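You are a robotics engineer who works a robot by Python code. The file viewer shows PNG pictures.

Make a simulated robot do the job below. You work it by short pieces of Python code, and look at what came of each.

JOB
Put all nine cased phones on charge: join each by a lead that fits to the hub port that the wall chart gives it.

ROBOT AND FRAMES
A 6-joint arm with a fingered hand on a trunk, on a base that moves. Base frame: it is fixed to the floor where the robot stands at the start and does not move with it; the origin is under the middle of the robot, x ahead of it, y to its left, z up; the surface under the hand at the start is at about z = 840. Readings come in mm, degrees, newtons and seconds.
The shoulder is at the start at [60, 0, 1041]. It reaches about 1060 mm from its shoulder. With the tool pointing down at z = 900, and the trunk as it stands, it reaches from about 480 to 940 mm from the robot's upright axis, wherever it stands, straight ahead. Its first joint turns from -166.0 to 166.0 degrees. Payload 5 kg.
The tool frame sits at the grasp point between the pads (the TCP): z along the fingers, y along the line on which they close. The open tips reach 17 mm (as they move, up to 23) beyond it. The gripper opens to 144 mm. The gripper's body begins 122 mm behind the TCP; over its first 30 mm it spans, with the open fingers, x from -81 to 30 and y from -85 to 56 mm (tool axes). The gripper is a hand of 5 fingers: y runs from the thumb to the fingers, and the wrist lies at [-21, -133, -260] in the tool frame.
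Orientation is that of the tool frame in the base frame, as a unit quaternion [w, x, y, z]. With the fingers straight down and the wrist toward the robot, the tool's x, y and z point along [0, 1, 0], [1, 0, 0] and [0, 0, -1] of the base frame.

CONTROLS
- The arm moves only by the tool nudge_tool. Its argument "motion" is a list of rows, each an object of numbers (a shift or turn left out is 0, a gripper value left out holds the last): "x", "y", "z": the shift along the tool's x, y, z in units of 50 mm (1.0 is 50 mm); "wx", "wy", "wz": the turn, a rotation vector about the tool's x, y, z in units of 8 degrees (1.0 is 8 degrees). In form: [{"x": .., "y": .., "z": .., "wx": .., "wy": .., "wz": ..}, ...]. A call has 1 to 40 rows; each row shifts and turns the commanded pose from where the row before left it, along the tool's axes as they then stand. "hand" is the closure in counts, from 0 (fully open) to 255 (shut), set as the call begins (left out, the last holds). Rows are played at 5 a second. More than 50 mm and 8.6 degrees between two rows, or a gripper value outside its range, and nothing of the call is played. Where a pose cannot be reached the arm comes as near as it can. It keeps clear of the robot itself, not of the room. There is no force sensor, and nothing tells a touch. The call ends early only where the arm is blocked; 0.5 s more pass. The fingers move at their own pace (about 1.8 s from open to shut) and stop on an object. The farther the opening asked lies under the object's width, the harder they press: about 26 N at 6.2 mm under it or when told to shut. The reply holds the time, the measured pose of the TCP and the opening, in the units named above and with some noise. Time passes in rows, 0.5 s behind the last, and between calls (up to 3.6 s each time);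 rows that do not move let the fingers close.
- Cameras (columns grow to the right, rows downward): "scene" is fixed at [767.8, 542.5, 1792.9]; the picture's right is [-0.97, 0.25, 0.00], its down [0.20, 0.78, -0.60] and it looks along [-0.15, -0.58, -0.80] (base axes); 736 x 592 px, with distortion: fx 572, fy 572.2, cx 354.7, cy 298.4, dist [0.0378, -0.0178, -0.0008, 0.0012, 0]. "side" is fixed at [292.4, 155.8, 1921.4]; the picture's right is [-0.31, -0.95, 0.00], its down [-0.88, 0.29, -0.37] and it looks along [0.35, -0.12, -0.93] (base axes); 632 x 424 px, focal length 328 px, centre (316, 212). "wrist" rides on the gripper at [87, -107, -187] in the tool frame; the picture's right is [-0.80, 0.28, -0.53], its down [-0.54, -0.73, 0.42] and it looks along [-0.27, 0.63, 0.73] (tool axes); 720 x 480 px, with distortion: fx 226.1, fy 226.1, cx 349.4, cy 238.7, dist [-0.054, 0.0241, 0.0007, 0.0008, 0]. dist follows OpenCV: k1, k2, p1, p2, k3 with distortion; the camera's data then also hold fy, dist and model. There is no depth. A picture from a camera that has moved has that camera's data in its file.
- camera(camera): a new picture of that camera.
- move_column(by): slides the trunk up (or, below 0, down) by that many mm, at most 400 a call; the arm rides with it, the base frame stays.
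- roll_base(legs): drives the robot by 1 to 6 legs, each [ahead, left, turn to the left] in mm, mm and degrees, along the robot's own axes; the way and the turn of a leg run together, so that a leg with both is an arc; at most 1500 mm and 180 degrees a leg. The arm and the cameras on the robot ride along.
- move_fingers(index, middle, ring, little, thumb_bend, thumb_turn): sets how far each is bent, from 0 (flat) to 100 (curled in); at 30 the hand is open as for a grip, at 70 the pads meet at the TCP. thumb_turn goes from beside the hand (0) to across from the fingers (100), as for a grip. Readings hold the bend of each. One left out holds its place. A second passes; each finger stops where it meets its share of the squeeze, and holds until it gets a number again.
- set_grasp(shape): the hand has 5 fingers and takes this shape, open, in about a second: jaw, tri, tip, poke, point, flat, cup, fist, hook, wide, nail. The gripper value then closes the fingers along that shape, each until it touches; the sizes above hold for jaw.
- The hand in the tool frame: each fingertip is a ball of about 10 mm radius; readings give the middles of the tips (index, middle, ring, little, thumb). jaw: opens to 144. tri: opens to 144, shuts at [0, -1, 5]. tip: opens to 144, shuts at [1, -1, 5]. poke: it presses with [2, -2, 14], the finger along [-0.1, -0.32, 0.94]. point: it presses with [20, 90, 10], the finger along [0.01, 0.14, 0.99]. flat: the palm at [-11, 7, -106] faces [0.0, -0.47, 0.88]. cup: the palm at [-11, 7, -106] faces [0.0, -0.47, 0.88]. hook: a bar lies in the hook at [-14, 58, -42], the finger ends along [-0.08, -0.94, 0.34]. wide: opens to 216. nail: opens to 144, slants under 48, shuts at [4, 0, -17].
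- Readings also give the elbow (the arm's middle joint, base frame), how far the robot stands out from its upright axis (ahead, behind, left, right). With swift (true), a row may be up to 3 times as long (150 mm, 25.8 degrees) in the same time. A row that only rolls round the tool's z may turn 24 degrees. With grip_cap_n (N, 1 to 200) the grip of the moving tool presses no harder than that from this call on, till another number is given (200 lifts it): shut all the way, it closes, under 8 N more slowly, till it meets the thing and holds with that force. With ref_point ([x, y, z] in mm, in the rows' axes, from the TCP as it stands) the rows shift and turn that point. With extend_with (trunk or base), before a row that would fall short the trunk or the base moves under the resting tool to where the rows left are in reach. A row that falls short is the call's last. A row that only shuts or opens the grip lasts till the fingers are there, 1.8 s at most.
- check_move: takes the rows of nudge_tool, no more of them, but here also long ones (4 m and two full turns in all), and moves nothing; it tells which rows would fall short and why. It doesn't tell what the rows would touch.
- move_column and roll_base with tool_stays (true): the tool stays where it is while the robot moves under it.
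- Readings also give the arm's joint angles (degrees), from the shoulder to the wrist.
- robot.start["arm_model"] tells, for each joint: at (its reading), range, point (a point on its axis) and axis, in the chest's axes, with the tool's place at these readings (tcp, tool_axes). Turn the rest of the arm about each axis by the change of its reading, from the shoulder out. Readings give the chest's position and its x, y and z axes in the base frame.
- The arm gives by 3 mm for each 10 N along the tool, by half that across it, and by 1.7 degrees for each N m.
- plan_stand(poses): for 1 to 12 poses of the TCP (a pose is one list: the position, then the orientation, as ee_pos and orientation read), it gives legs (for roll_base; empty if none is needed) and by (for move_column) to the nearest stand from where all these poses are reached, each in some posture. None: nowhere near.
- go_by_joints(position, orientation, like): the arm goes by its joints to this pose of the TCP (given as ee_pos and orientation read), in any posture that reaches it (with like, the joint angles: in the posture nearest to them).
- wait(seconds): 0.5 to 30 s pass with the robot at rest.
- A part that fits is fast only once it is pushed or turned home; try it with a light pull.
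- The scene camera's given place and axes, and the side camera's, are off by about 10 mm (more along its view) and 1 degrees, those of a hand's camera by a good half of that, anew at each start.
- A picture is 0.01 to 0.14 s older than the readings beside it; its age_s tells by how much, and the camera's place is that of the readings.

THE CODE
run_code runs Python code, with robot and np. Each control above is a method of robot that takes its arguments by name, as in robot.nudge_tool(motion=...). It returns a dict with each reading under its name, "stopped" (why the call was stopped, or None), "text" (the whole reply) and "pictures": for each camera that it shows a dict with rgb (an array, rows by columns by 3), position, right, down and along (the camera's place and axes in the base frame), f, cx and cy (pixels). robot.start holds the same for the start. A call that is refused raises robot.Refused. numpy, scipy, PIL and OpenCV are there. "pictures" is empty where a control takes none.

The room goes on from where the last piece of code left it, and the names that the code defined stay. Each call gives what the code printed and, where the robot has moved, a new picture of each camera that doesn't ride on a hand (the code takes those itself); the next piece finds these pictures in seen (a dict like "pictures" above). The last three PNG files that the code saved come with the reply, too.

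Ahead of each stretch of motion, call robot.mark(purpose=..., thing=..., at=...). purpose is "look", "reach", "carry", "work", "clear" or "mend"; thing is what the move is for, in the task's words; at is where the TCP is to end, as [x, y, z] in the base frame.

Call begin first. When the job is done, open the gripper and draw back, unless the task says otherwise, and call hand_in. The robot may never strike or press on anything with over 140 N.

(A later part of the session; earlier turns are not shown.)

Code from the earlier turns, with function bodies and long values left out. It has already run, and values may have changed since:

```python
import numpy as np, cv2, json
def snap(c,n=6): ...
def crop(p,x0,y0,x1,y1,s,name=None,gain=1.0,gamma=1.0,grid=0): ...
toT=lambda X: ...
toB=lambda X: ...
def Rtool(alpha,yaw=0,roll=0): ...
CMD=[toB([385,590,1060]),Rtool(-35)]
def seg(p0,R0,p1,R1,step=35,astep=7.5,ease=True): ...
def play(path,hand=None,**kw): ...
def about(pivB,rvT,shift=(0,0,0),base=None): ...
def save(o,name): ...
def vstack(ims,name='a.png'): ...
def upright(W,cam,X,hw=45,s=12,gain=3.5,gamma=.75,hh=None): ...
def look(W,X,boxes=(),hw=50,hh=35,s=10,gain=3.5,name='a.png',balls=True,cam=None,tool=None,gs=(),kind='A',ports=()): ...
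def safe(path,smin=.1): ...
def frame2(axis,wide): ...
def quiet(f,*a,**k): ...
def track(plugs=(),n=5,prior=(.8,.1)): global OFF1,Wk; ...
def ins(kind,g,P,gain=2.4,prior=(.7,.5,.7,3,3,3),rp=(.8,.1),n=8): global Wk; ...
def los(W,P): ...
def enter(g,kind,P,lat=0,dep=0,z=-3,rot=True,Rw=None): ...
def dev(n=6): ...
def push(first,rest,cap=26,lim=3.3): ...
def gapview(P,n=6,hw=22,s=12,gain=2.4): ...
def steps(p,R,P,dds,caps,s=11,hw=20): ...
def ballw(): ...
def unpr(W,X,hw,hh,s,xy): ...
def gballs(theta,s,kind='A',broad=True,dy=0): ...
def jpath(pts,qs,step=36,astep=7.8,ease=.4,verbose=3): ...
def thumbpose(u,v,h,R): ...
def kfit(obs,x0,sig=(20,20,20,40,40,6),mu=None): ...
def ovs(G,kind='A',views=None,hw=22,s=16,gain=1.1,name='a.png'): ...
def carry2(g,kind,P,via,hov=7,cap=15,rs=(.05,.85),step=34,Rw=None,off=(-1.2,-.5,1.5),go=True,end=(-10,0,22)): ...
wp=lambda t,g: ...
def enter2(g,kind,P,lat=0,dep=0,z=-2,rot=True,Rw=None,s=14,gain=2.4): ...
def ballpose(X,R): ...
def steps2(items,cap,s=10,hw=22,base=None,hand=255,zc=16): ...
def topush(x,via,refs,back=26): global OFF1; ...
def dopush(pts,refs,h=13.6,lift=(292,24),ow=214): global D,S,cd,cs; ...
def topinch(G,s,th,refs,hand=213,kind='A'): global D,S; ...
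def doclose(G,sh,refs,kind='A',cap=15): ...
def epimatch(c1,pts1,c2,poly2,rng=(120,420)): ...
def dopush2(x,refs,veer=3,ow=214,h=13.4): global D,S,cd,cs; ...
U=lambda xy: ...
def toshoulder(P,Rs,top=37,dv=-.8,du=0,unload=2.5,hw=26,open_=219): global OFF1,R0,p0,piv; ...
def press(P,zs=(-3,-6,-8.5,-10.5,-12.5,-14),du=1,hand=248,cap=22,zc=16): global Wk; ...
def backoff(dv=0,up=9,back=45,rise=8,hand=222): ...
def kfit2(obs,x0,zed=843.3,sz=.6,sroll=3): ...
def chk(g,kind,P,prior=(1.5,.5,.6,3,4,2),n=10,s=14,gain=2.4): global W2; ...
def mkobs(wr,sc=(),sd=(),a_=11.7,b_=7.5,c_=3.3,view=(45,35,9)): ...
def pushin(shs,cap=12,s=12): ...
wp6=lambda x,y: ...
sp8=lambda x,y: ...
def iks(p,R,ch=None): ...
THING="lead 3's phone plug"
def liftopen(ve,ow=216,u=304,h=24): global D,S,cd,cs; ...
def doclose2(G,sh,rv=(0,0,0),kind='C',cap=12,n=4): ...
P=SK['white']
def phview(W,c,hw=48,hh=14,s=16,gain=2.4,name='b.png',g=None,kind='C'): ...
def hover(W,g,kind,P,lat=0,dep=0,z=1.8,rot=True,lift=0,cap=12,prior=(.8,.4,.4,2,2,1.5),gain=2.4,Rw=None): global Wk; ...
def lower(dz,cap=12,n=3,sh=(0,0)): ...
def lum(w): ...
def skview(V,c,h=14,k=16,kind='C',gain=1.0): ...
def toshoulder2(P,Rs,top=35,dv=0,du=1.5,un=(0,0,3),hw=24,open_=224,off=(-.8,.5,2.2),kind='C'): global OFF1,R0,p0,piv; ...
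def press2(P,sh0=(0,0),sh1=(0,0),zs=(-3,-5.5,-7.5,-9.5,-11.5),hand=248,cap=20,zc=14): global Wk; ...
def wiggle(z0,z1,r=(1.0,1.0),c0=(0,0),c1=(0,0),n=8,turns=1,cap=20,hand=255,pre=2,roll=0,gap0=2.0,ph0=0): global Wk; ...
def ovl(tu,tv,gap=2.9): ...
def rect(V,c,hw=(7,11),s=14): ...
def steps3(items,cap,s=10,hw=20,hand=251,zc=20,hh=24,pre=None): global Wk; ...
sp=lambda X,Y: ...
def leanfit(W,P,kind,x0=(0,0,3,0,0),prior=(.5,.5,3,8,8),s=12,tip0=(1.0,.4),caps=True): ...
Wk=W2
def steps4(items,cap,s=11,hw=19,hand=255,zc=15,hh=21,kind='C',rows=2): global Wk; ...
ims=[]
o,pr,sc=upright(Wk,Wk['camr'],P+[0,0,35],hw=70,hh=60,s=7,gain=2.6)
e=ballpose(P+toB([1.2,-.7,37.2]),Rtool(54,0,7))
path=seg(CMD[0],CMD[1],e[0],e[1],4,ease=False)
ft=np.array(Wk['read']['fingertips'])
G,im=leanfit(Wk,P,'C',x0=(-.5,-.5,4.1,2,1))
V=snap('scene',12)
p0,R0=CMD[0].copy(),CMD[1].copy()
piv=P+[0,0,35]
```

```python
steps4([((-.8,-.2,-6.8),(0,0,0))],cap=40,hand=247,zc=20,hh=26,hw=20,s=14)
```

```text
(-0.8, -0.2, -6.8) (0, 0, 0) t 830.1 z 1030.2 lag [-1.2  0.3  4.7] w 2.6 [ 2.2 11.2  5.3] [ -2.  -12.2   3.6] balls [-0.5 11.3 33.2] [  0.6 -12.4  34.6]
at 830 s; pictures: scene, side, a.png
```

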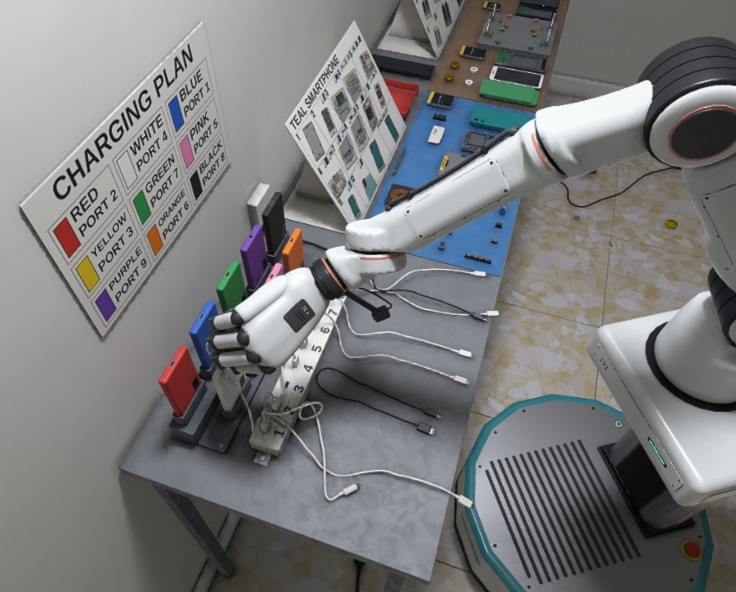

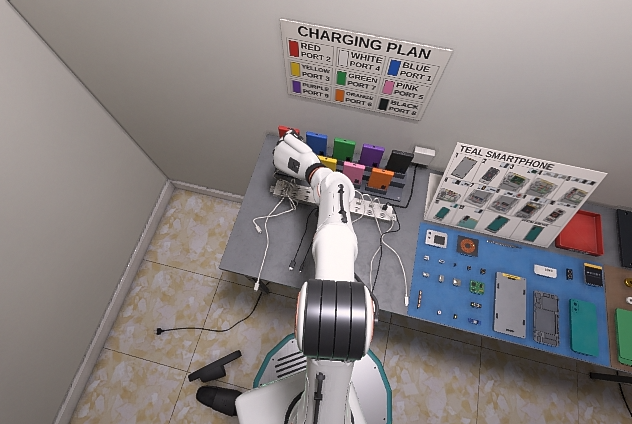

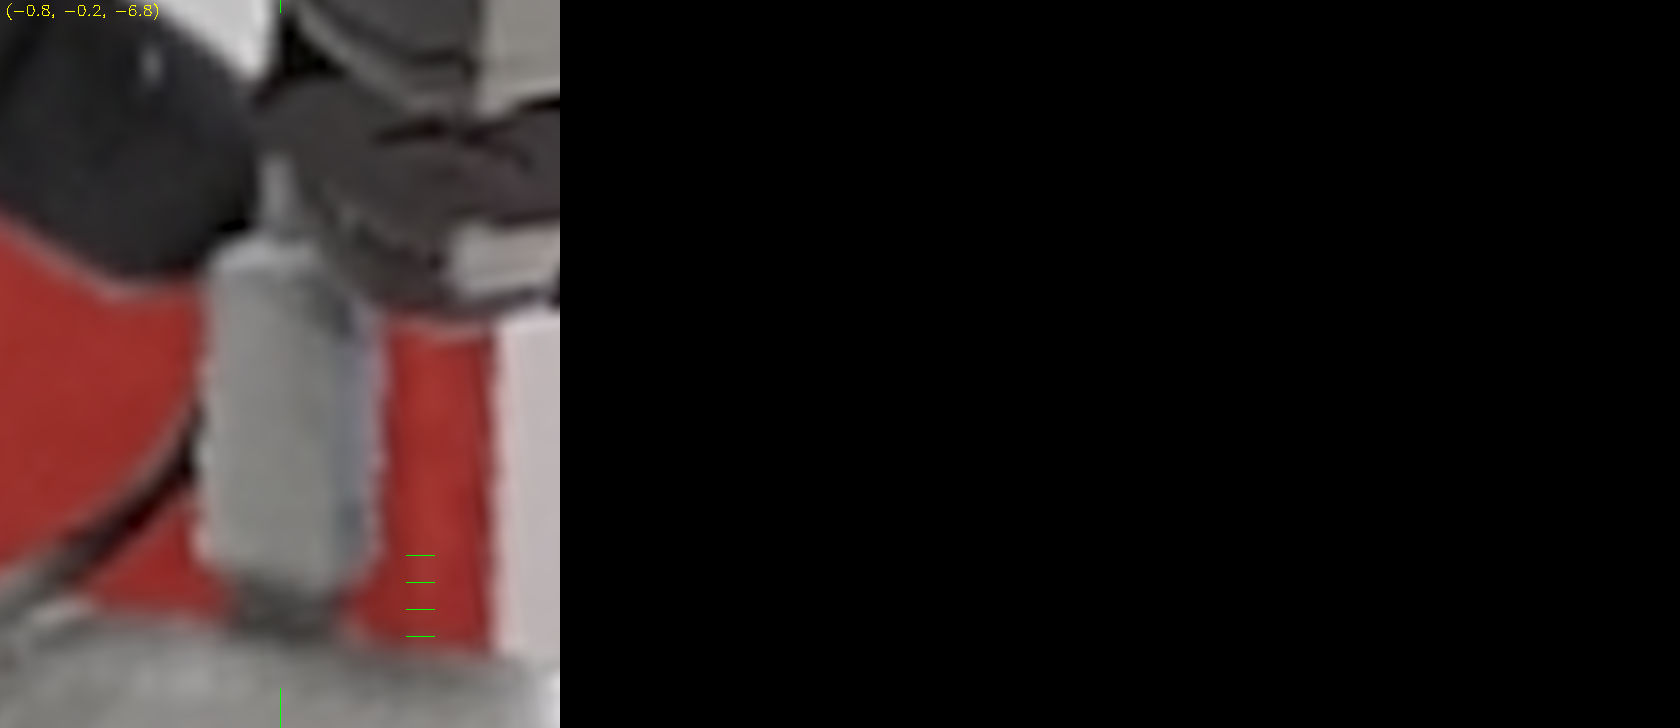

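```python
steps4([((-.2,-.1,-9.6),(0,0,0))],cap=40,hand=247,zc=20,hh=26,hw=20,s=14,rows=1)
```

```text
(-0.2, -0.1, -9.6) (0, 0, 0) t 830.7 z 1025.7 lag [-0.3  0.   2.9] w 3.3 [ 1.1 13.1  6.8] [ -1.2 -14.8   4.7] balls [ 2.8 13.  28.9] [  2.5 -15.   28.5]
at 831 s; pictures: scene, side, a.png
```

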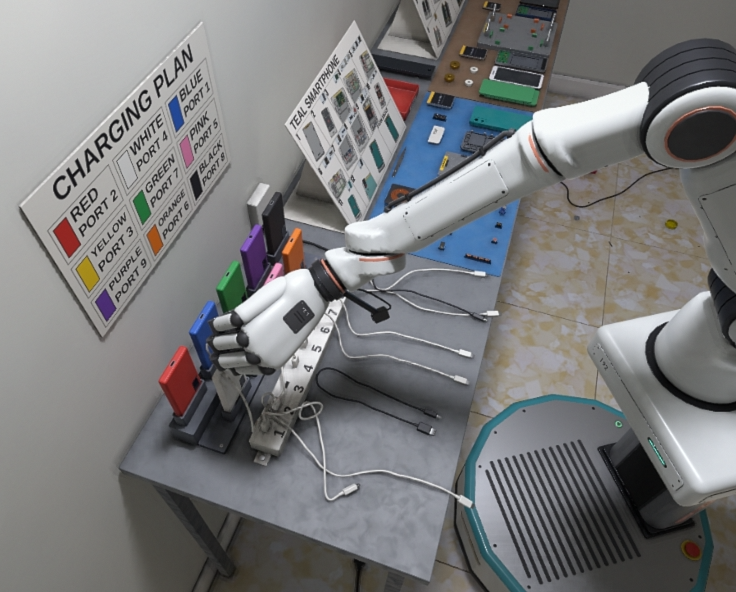

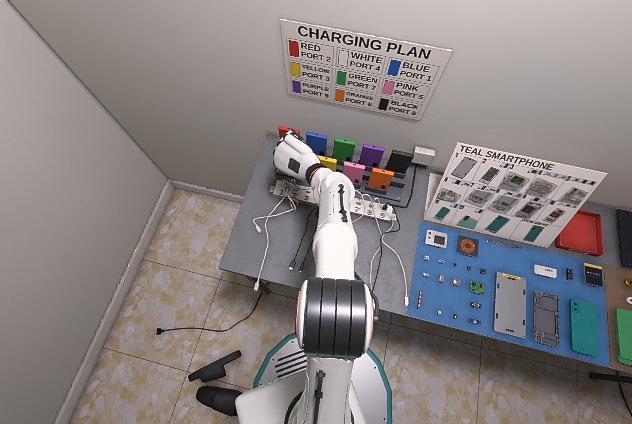

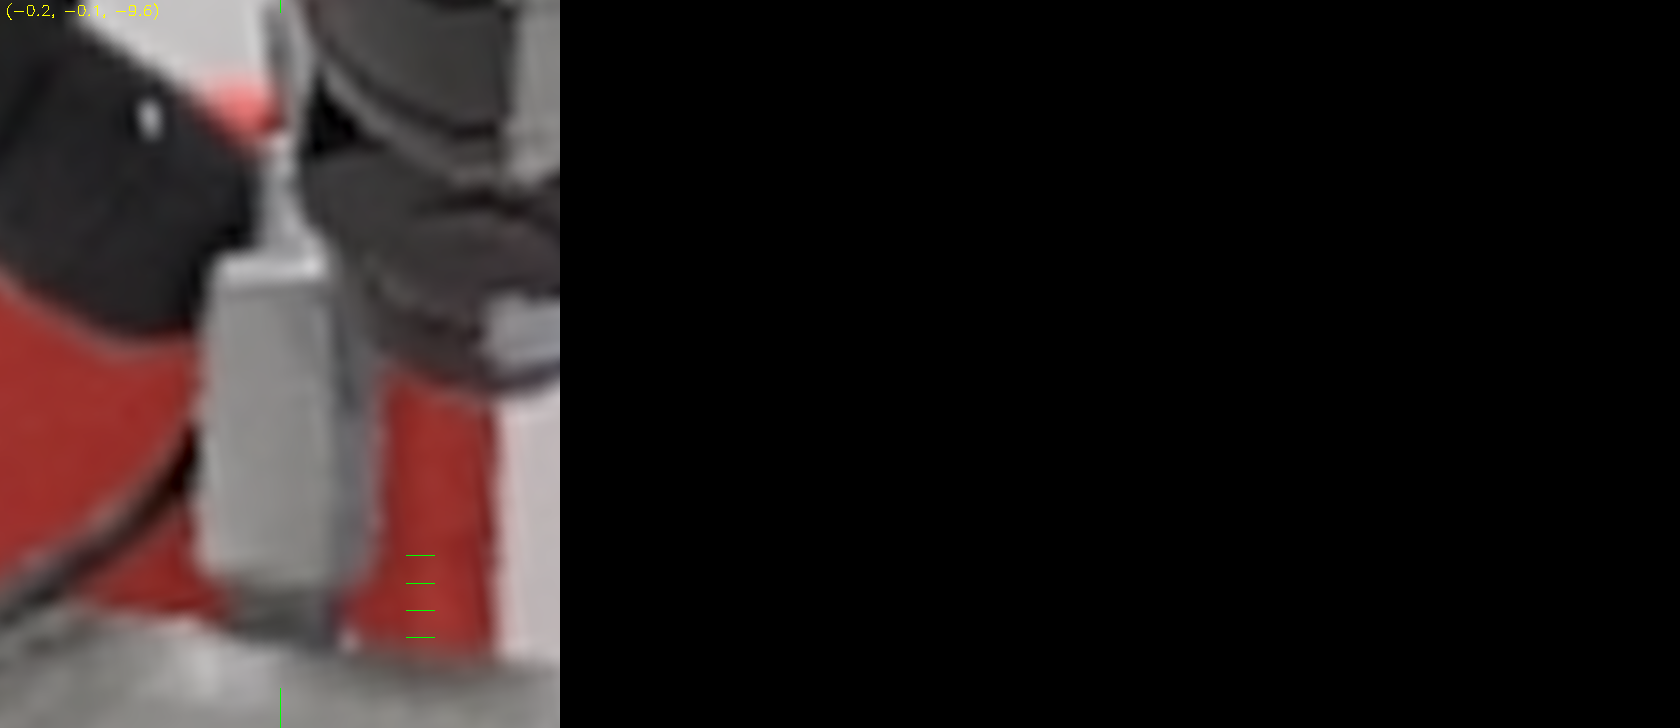

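```python
e=about(piv,(0,0,0),(-.1,0,-1.2),(p0,R0))
robot.mark(purpose='mend',thing=THING,at=list(e[0]))
c=(CMD[0].copy(),CMD[1].copy())
play(safe([c,(c[0]+[0,0,2.5],c[1]),(c[0]+[0,0,6.5],c[1]),e]),hand=228,grip_cap_n=15)
robot.mark(purpose='work',thing=THING,at=list(p0+[0,0,-11]))
play([e]*3,hand=255,grip_cap_n=15)
steps4([((-.1,0,-3.5),(0,0,0)),((-.3,0,-6.0),(0,0,0))],cap=15,hand=255,zc=20,hh=26,hw=20,s=12,rows=1)
```

```text
rows 4 jstep 1 smin 0.24 [ 23.  32. 103. -53. -42.  -8.] [ 23.  33. 103. -52. -42.  -6.] cam z 1049
t 832.5 T [ 709.992  476.973 1032.3  ] alpha 53.9 y [0.001 0.992 0.123] w 14.1 stop None q [22.8, 31.7, 0.0, 103.3, -53.7, -42.2, -5.9] chest [50.7, 202.6, 1168.4]
   n 4 cmd [ 709.287  477.286 1031.165] meas-cmd [ 0.705 -0.314  1.135] rot [0.071 0.282 0.004] tips [1.3, 17.8, 5.7] [-0.1, -18.5, 3.7]
t 834.3 T [ 709.992  476.973 1032.4  ] alpha 54.1 y [-0.004  0.992  0.124] w 0.1 stop None q [22.8, 31.7, 0.0, 103.4, -53.6, -42.2, -5.9] chest [50.6, 202.7, 1168.4]
   n 3 cmd [ 709.287  477.286 1031.165] meas-cmd [ 0.705 -0.314  1.235] rot [0.125 0.07  0.266] tips [2.1, 8.3, 7.6] [-0.6, -11.9, 3.6]
(-0.1, 0, -3.5) (0, 0, 0) t 834.7 z 1033.3 lag [-0.8 -0.2  4.4] w 0.1 [2.1 8.3 7.6] [ -0.6 -11.9   3.6] balls [ 2.5  8.3 34.6] [  0.9 -12.3  36.6]
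(-0.3, 0, -6.0) (0, 0, 0) t 835.3 z 1032.2 lag [-0.7  0.4  5.9] w 0.1 [2.1 8.3 7.6] [ -1.7 -11.    4.2] balls [ 2.4  8.9 33.6] [  1.9 -10.9  36.2]
at 835 s; pictures: scene, side, a.png
```

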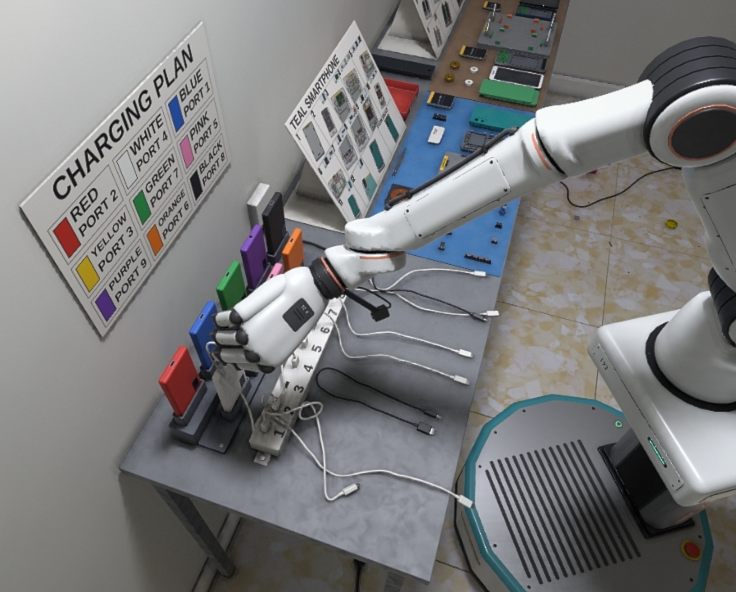

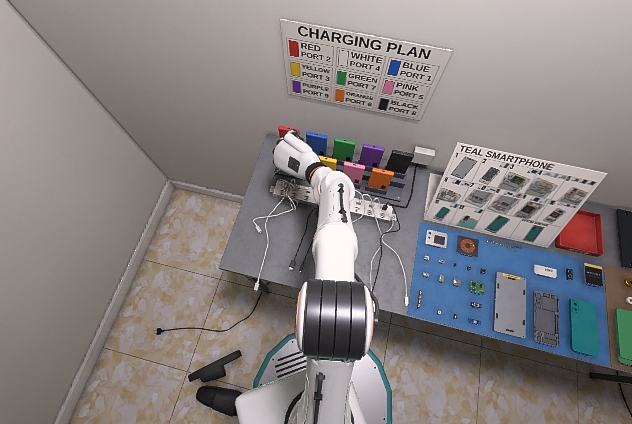

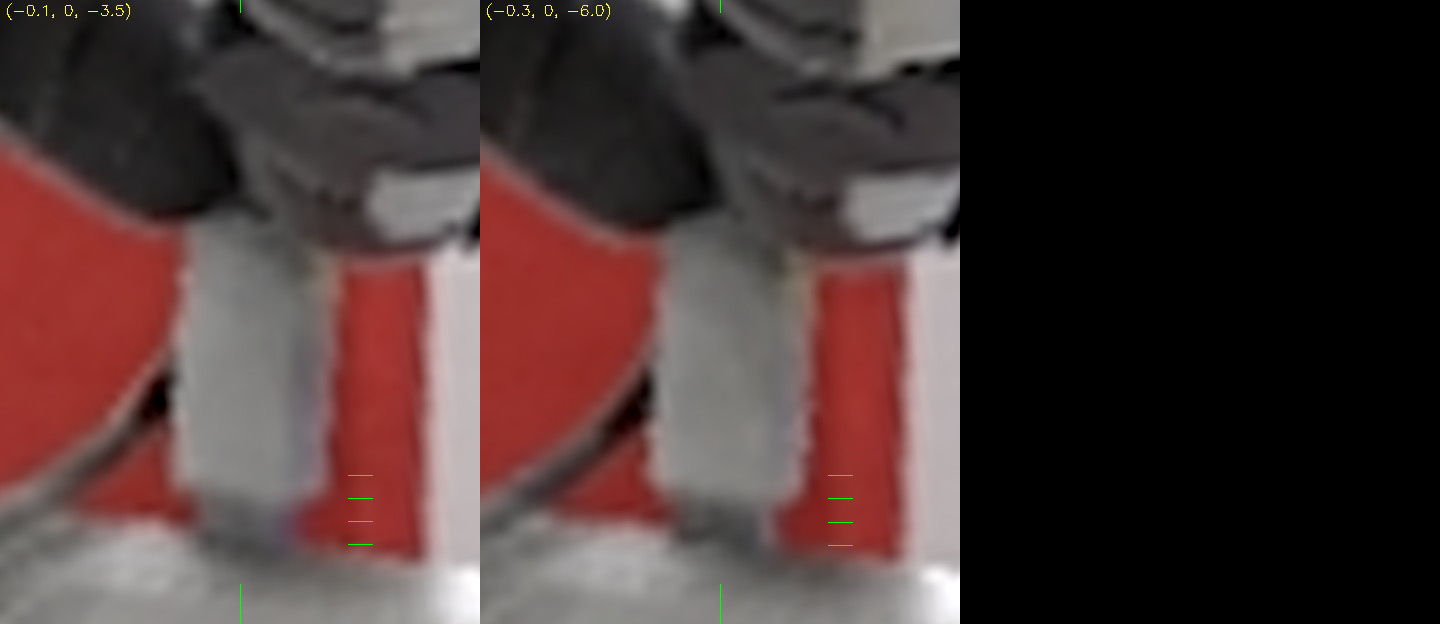

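```python
steps4([((-1.4,.6,-8.3),(0,0,0))],cap=15,hand=255,zc=20,hh=26,hw=20,s=14,rows=1)
```

```text
(-1.4, 0.6, -8.3) (0, 0, 0) t 836.0 z 1031.1 lag [-0.6  0.4  7. ] w 0.1 [2.1 8.3 7.6] [ -1.9 -10.9   3.7] balls [ 1.4  9.5 32.4] [  0.6 -10.3  35.5]
at 836 s; pictures: scene, side, a.png
```

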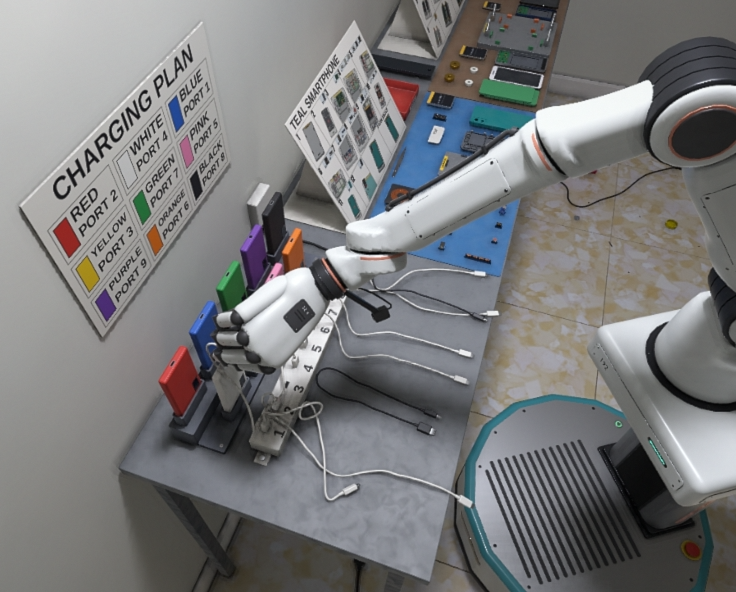

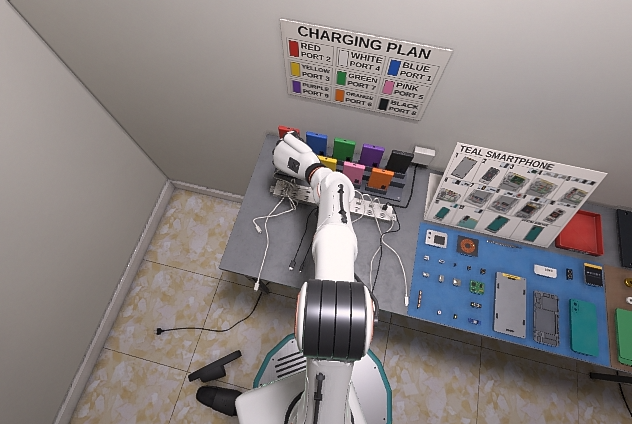

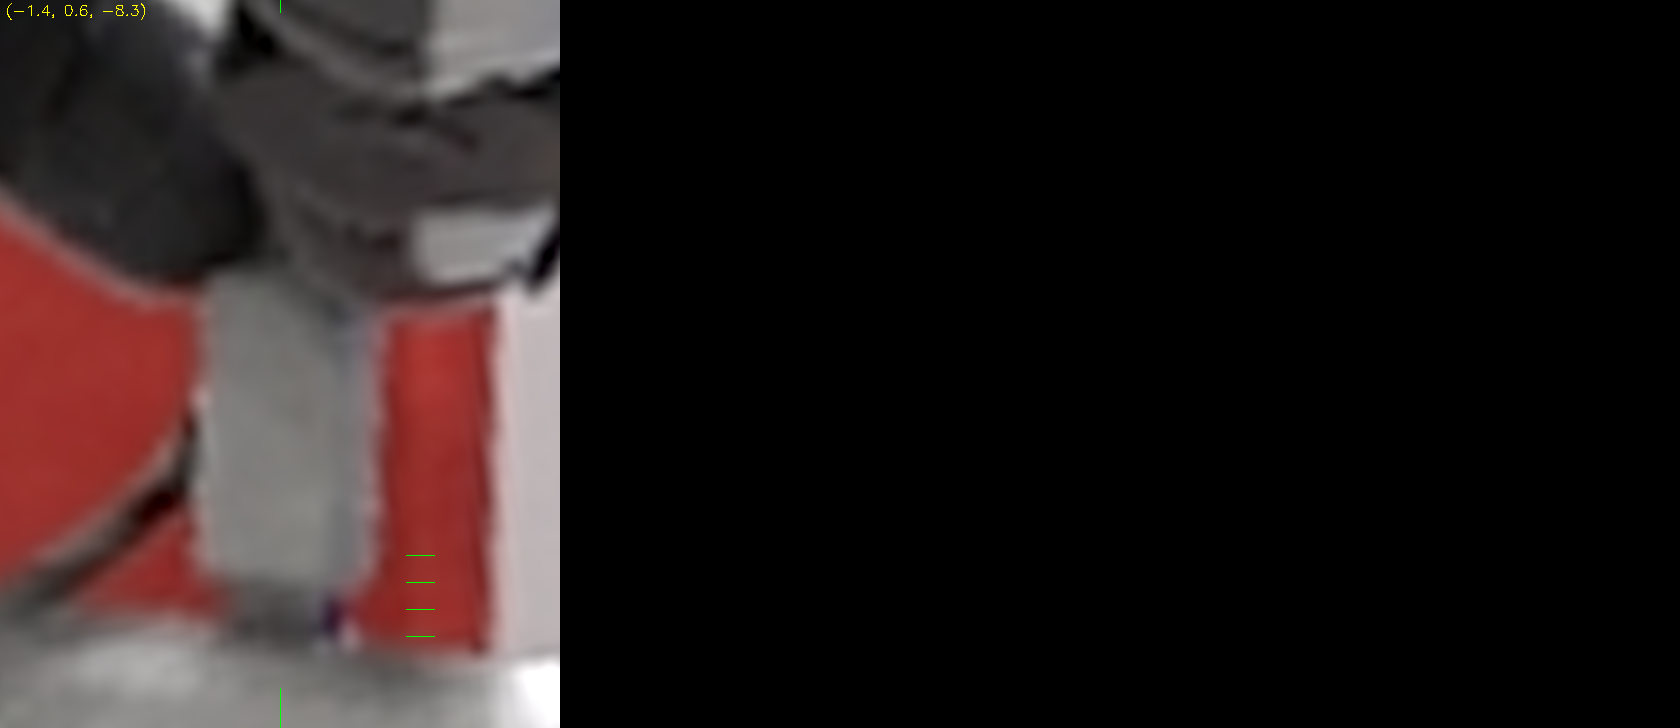

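```python
steps4([((-1.7,1.1,-10.8),(0,0,0))],cap=15,hand=255,zc=20,hh=26,hw=20,s=14,rows=1)
```

```text
(-1.7, 1.1, -10.8) (0, 0, 0) t 836.4 z 1029.4 lag [-0.5  1.2  7.8] w 0.1 [1.6 9.4 6.7] [ -1.9 -10.9   3.7] balls [ 0.8 11.8 31.8] [ 0.5 -8.9 33.8]
at 837 s; pictures: scene, side, a.png
```

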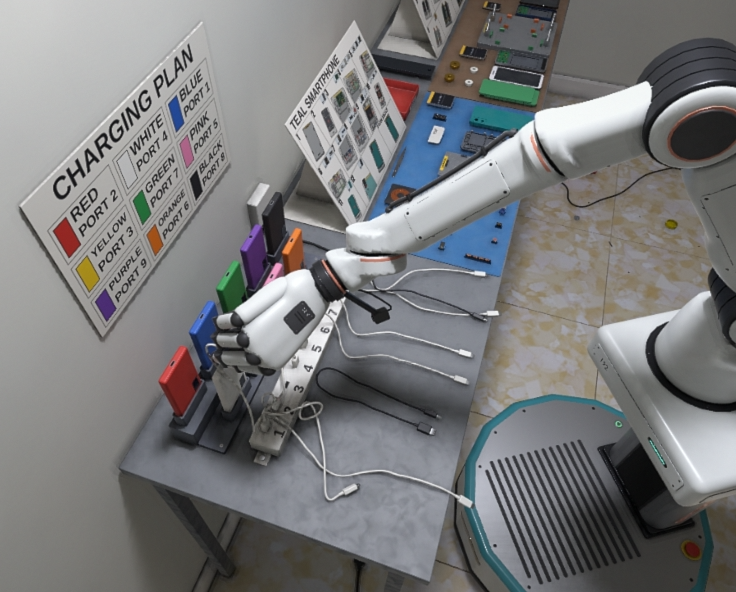

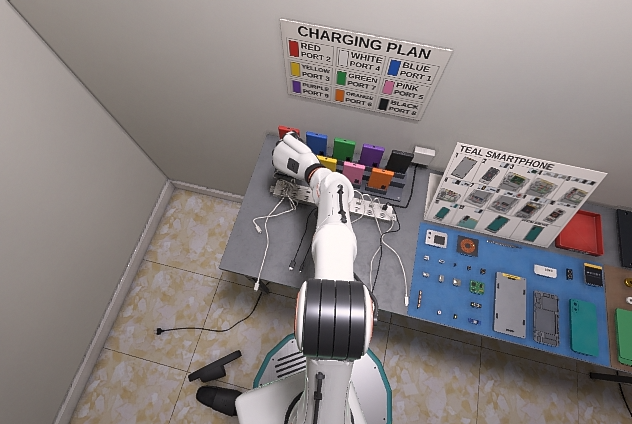

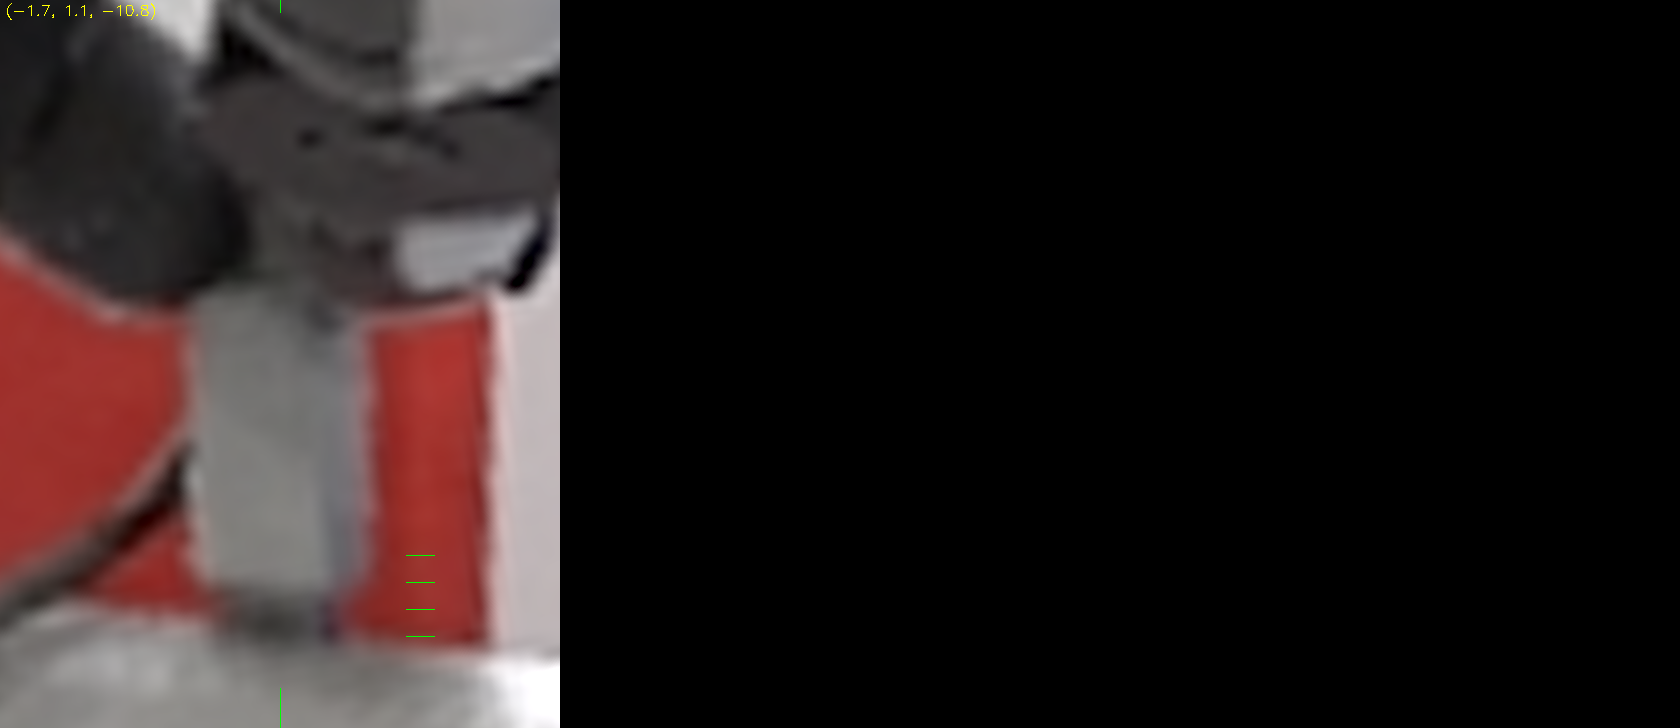

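```python
def bot(w):
    o,pr,sc=upright(w,w['camr'],P+[0,0,6],hw=14,hh=10,s=30,gain=2.6)
    for z in range(0,7): y=int(pr(P+[0,0,z])[0,1]); cv2.line(o,(23*30,y),(24*30+(20 if z%2==0 else 0),y),(0,255,0),1)
    return o
b0=bot(Wk)
steps4([((-1.7,.9,-12.8),(0,0,0))],cap=17,hand=255,zc=20,hh=26,hw=20,s=14,rows=1)
save(np.hstack([b0,bot(Wk)]),'b.png')
```

```text
(-1.7, 0.9, -12.8) (0, 0, 0) t 837.2 z 1026.5 lag [-0.7  1.1  6.9] w 0.1 [1.6 9.4 6.7] [ -2.8 -10.6   4.1] balls [ 0.6 11.5 28.9] [ 1.1 -9.  31.4]
at 837 s; pictures: scene, side, a.png, b.png
```

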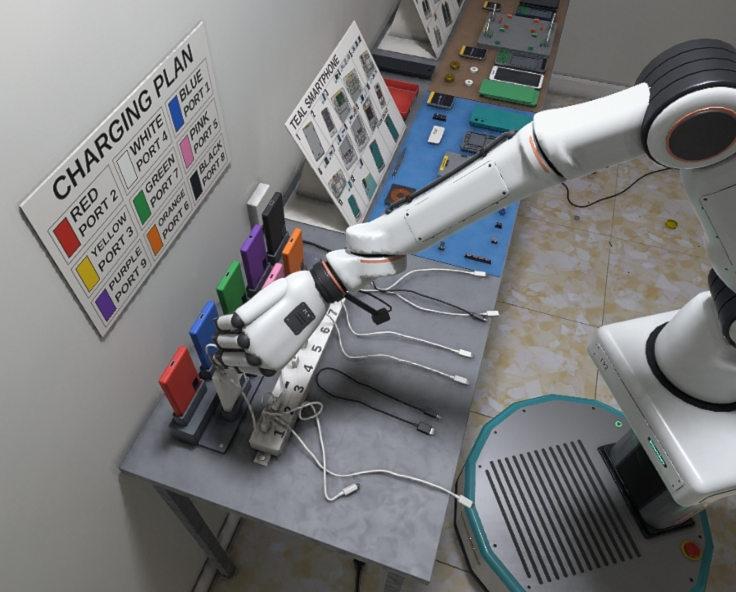

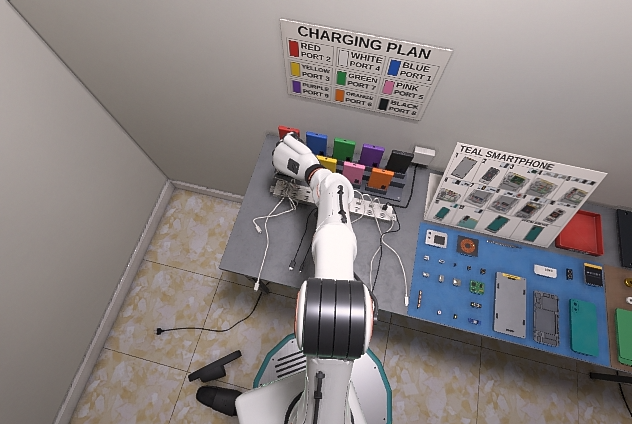

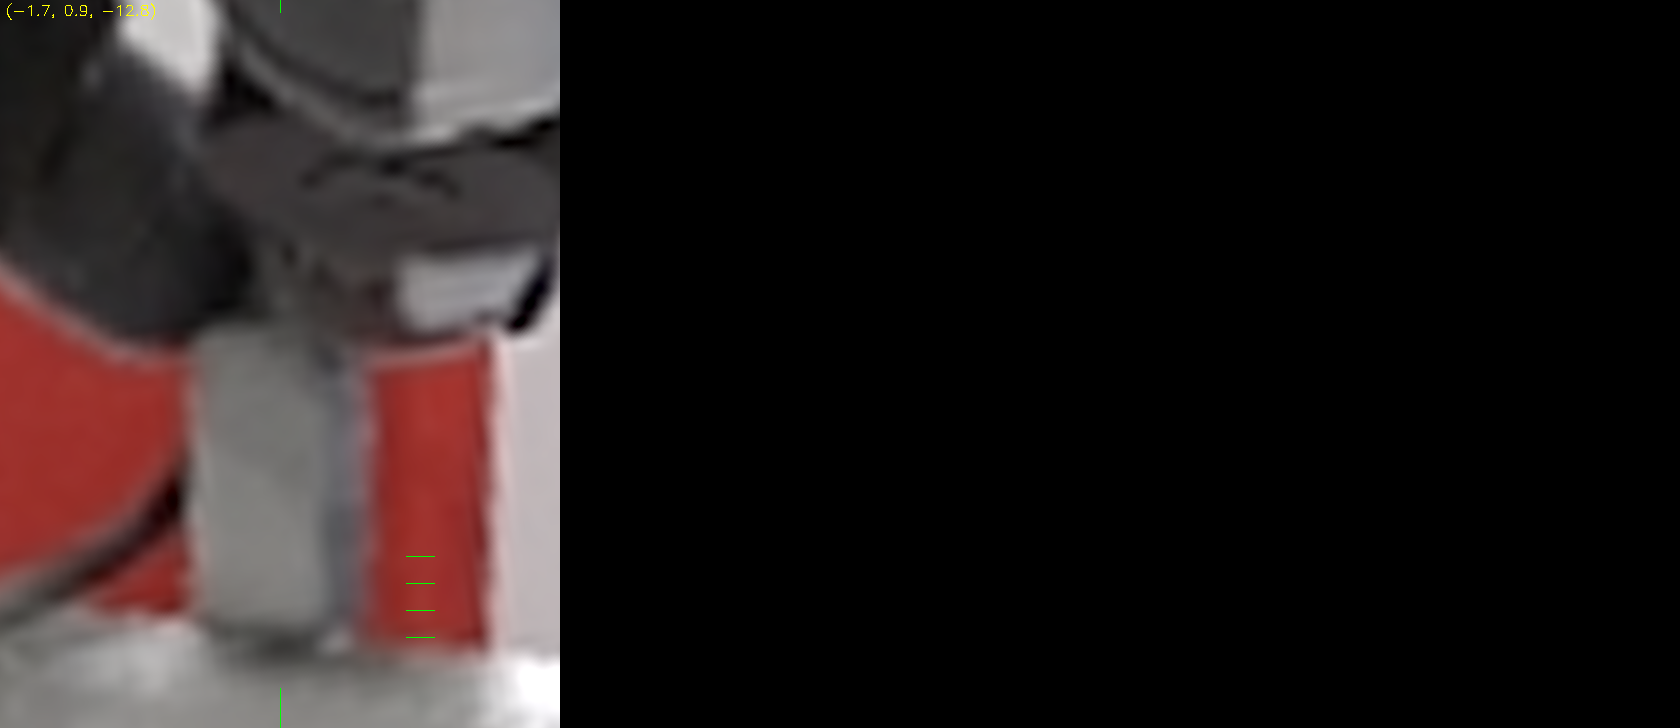

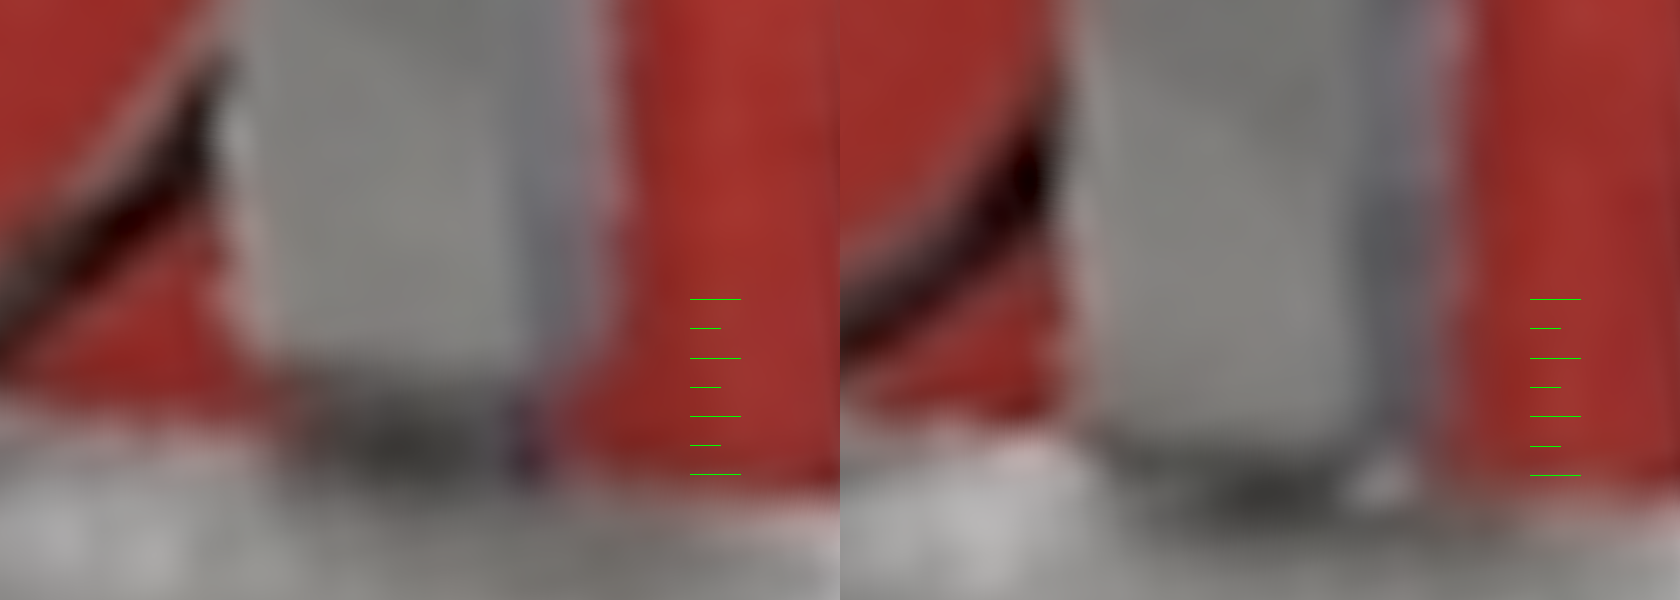

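```python
b0=bot(Wk)
steps4([((-1.7,.8,-15.6),(0,0,0))],cap=18,hand=255,zc=20,hh=26,hw=20,s=14,rows=1)
save(np.hstack([b0,bot(Wk)]),'b.png')
```

```text
(-1.7, 0.8, -15.6) (0, 0, 0) t 837.8 z 1026.3 lag [-0.6  1.1  9.5] w 0.1 [1.6 9.4 6.7] [ -2.8 -10.6   4.1] balls [ 0.6 11.4 28.7] [ 1.2 -9.1 31.2]
at 838 s; pictures: scene, side, a.png, b.png
```

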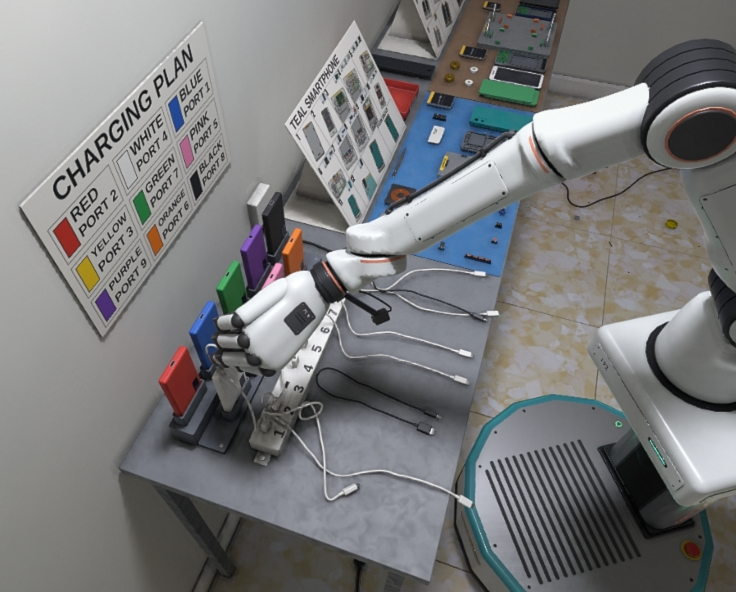

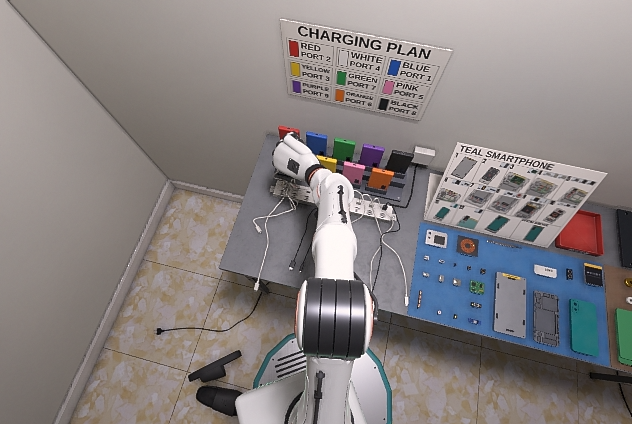

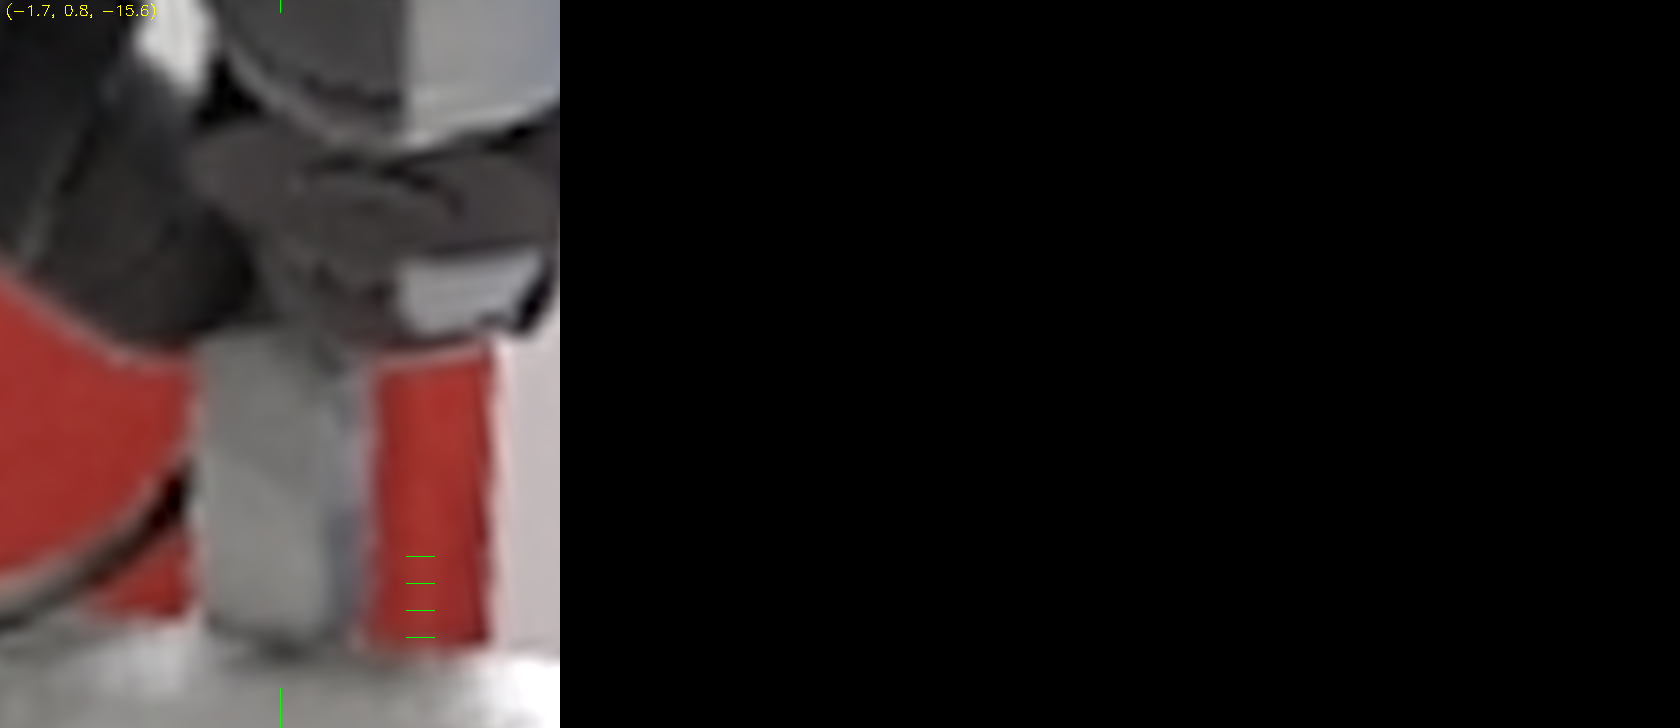

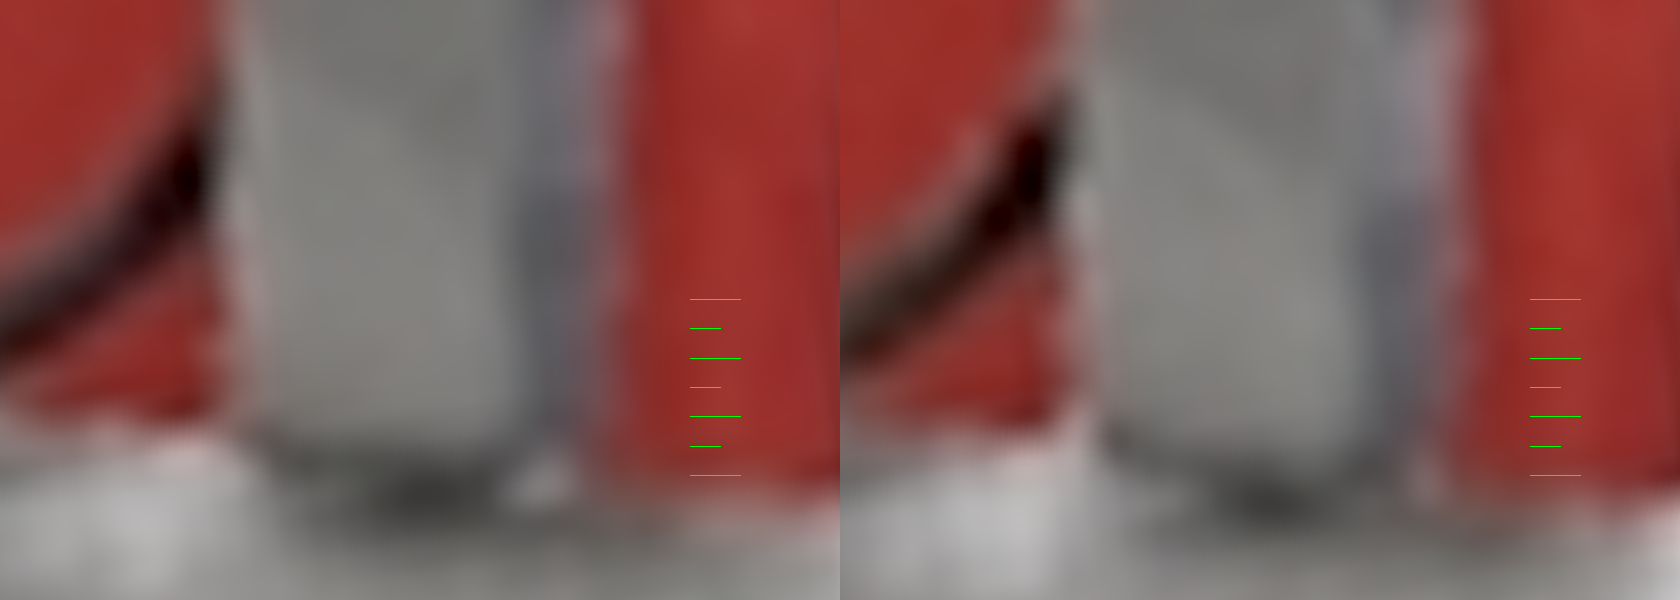

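```python
robot.mark(purpose='work',thing=THING,at=list(p0+[0,0,-6]))
b0=bot(Wk)
quiet(play,[about(piv,(0,0,0),(-1.6,1.0,-11),(p0,R0))],hand=255,grip_cap_n=15) if False else None
steps4([((-1.5,1.3,-6.0),(0,0,0))],cap=15,hand=255,zc=20,hh=26,hw=20,s=14,rows=2)
save(np.hstack([b0,bot(Wk)]),'b.png')
V=snap('scene',12); save(crop(V,190,290,380,480,6,gain=1.1),'c.png')
```

```text
(-1.5, 1.3, -6.0) (0, 0, 0) t 838.7 z 1027.9 lag [-3.2  1.2  1.5] w 0.1 [7.7 0.3 4.7] [-4.7 -6.8  3. ] balls [-7.   3.4 25.4] [-1.  -5.  35.4]
at 839 s; pictures: scene, side, a.png, b.png, c.png
```

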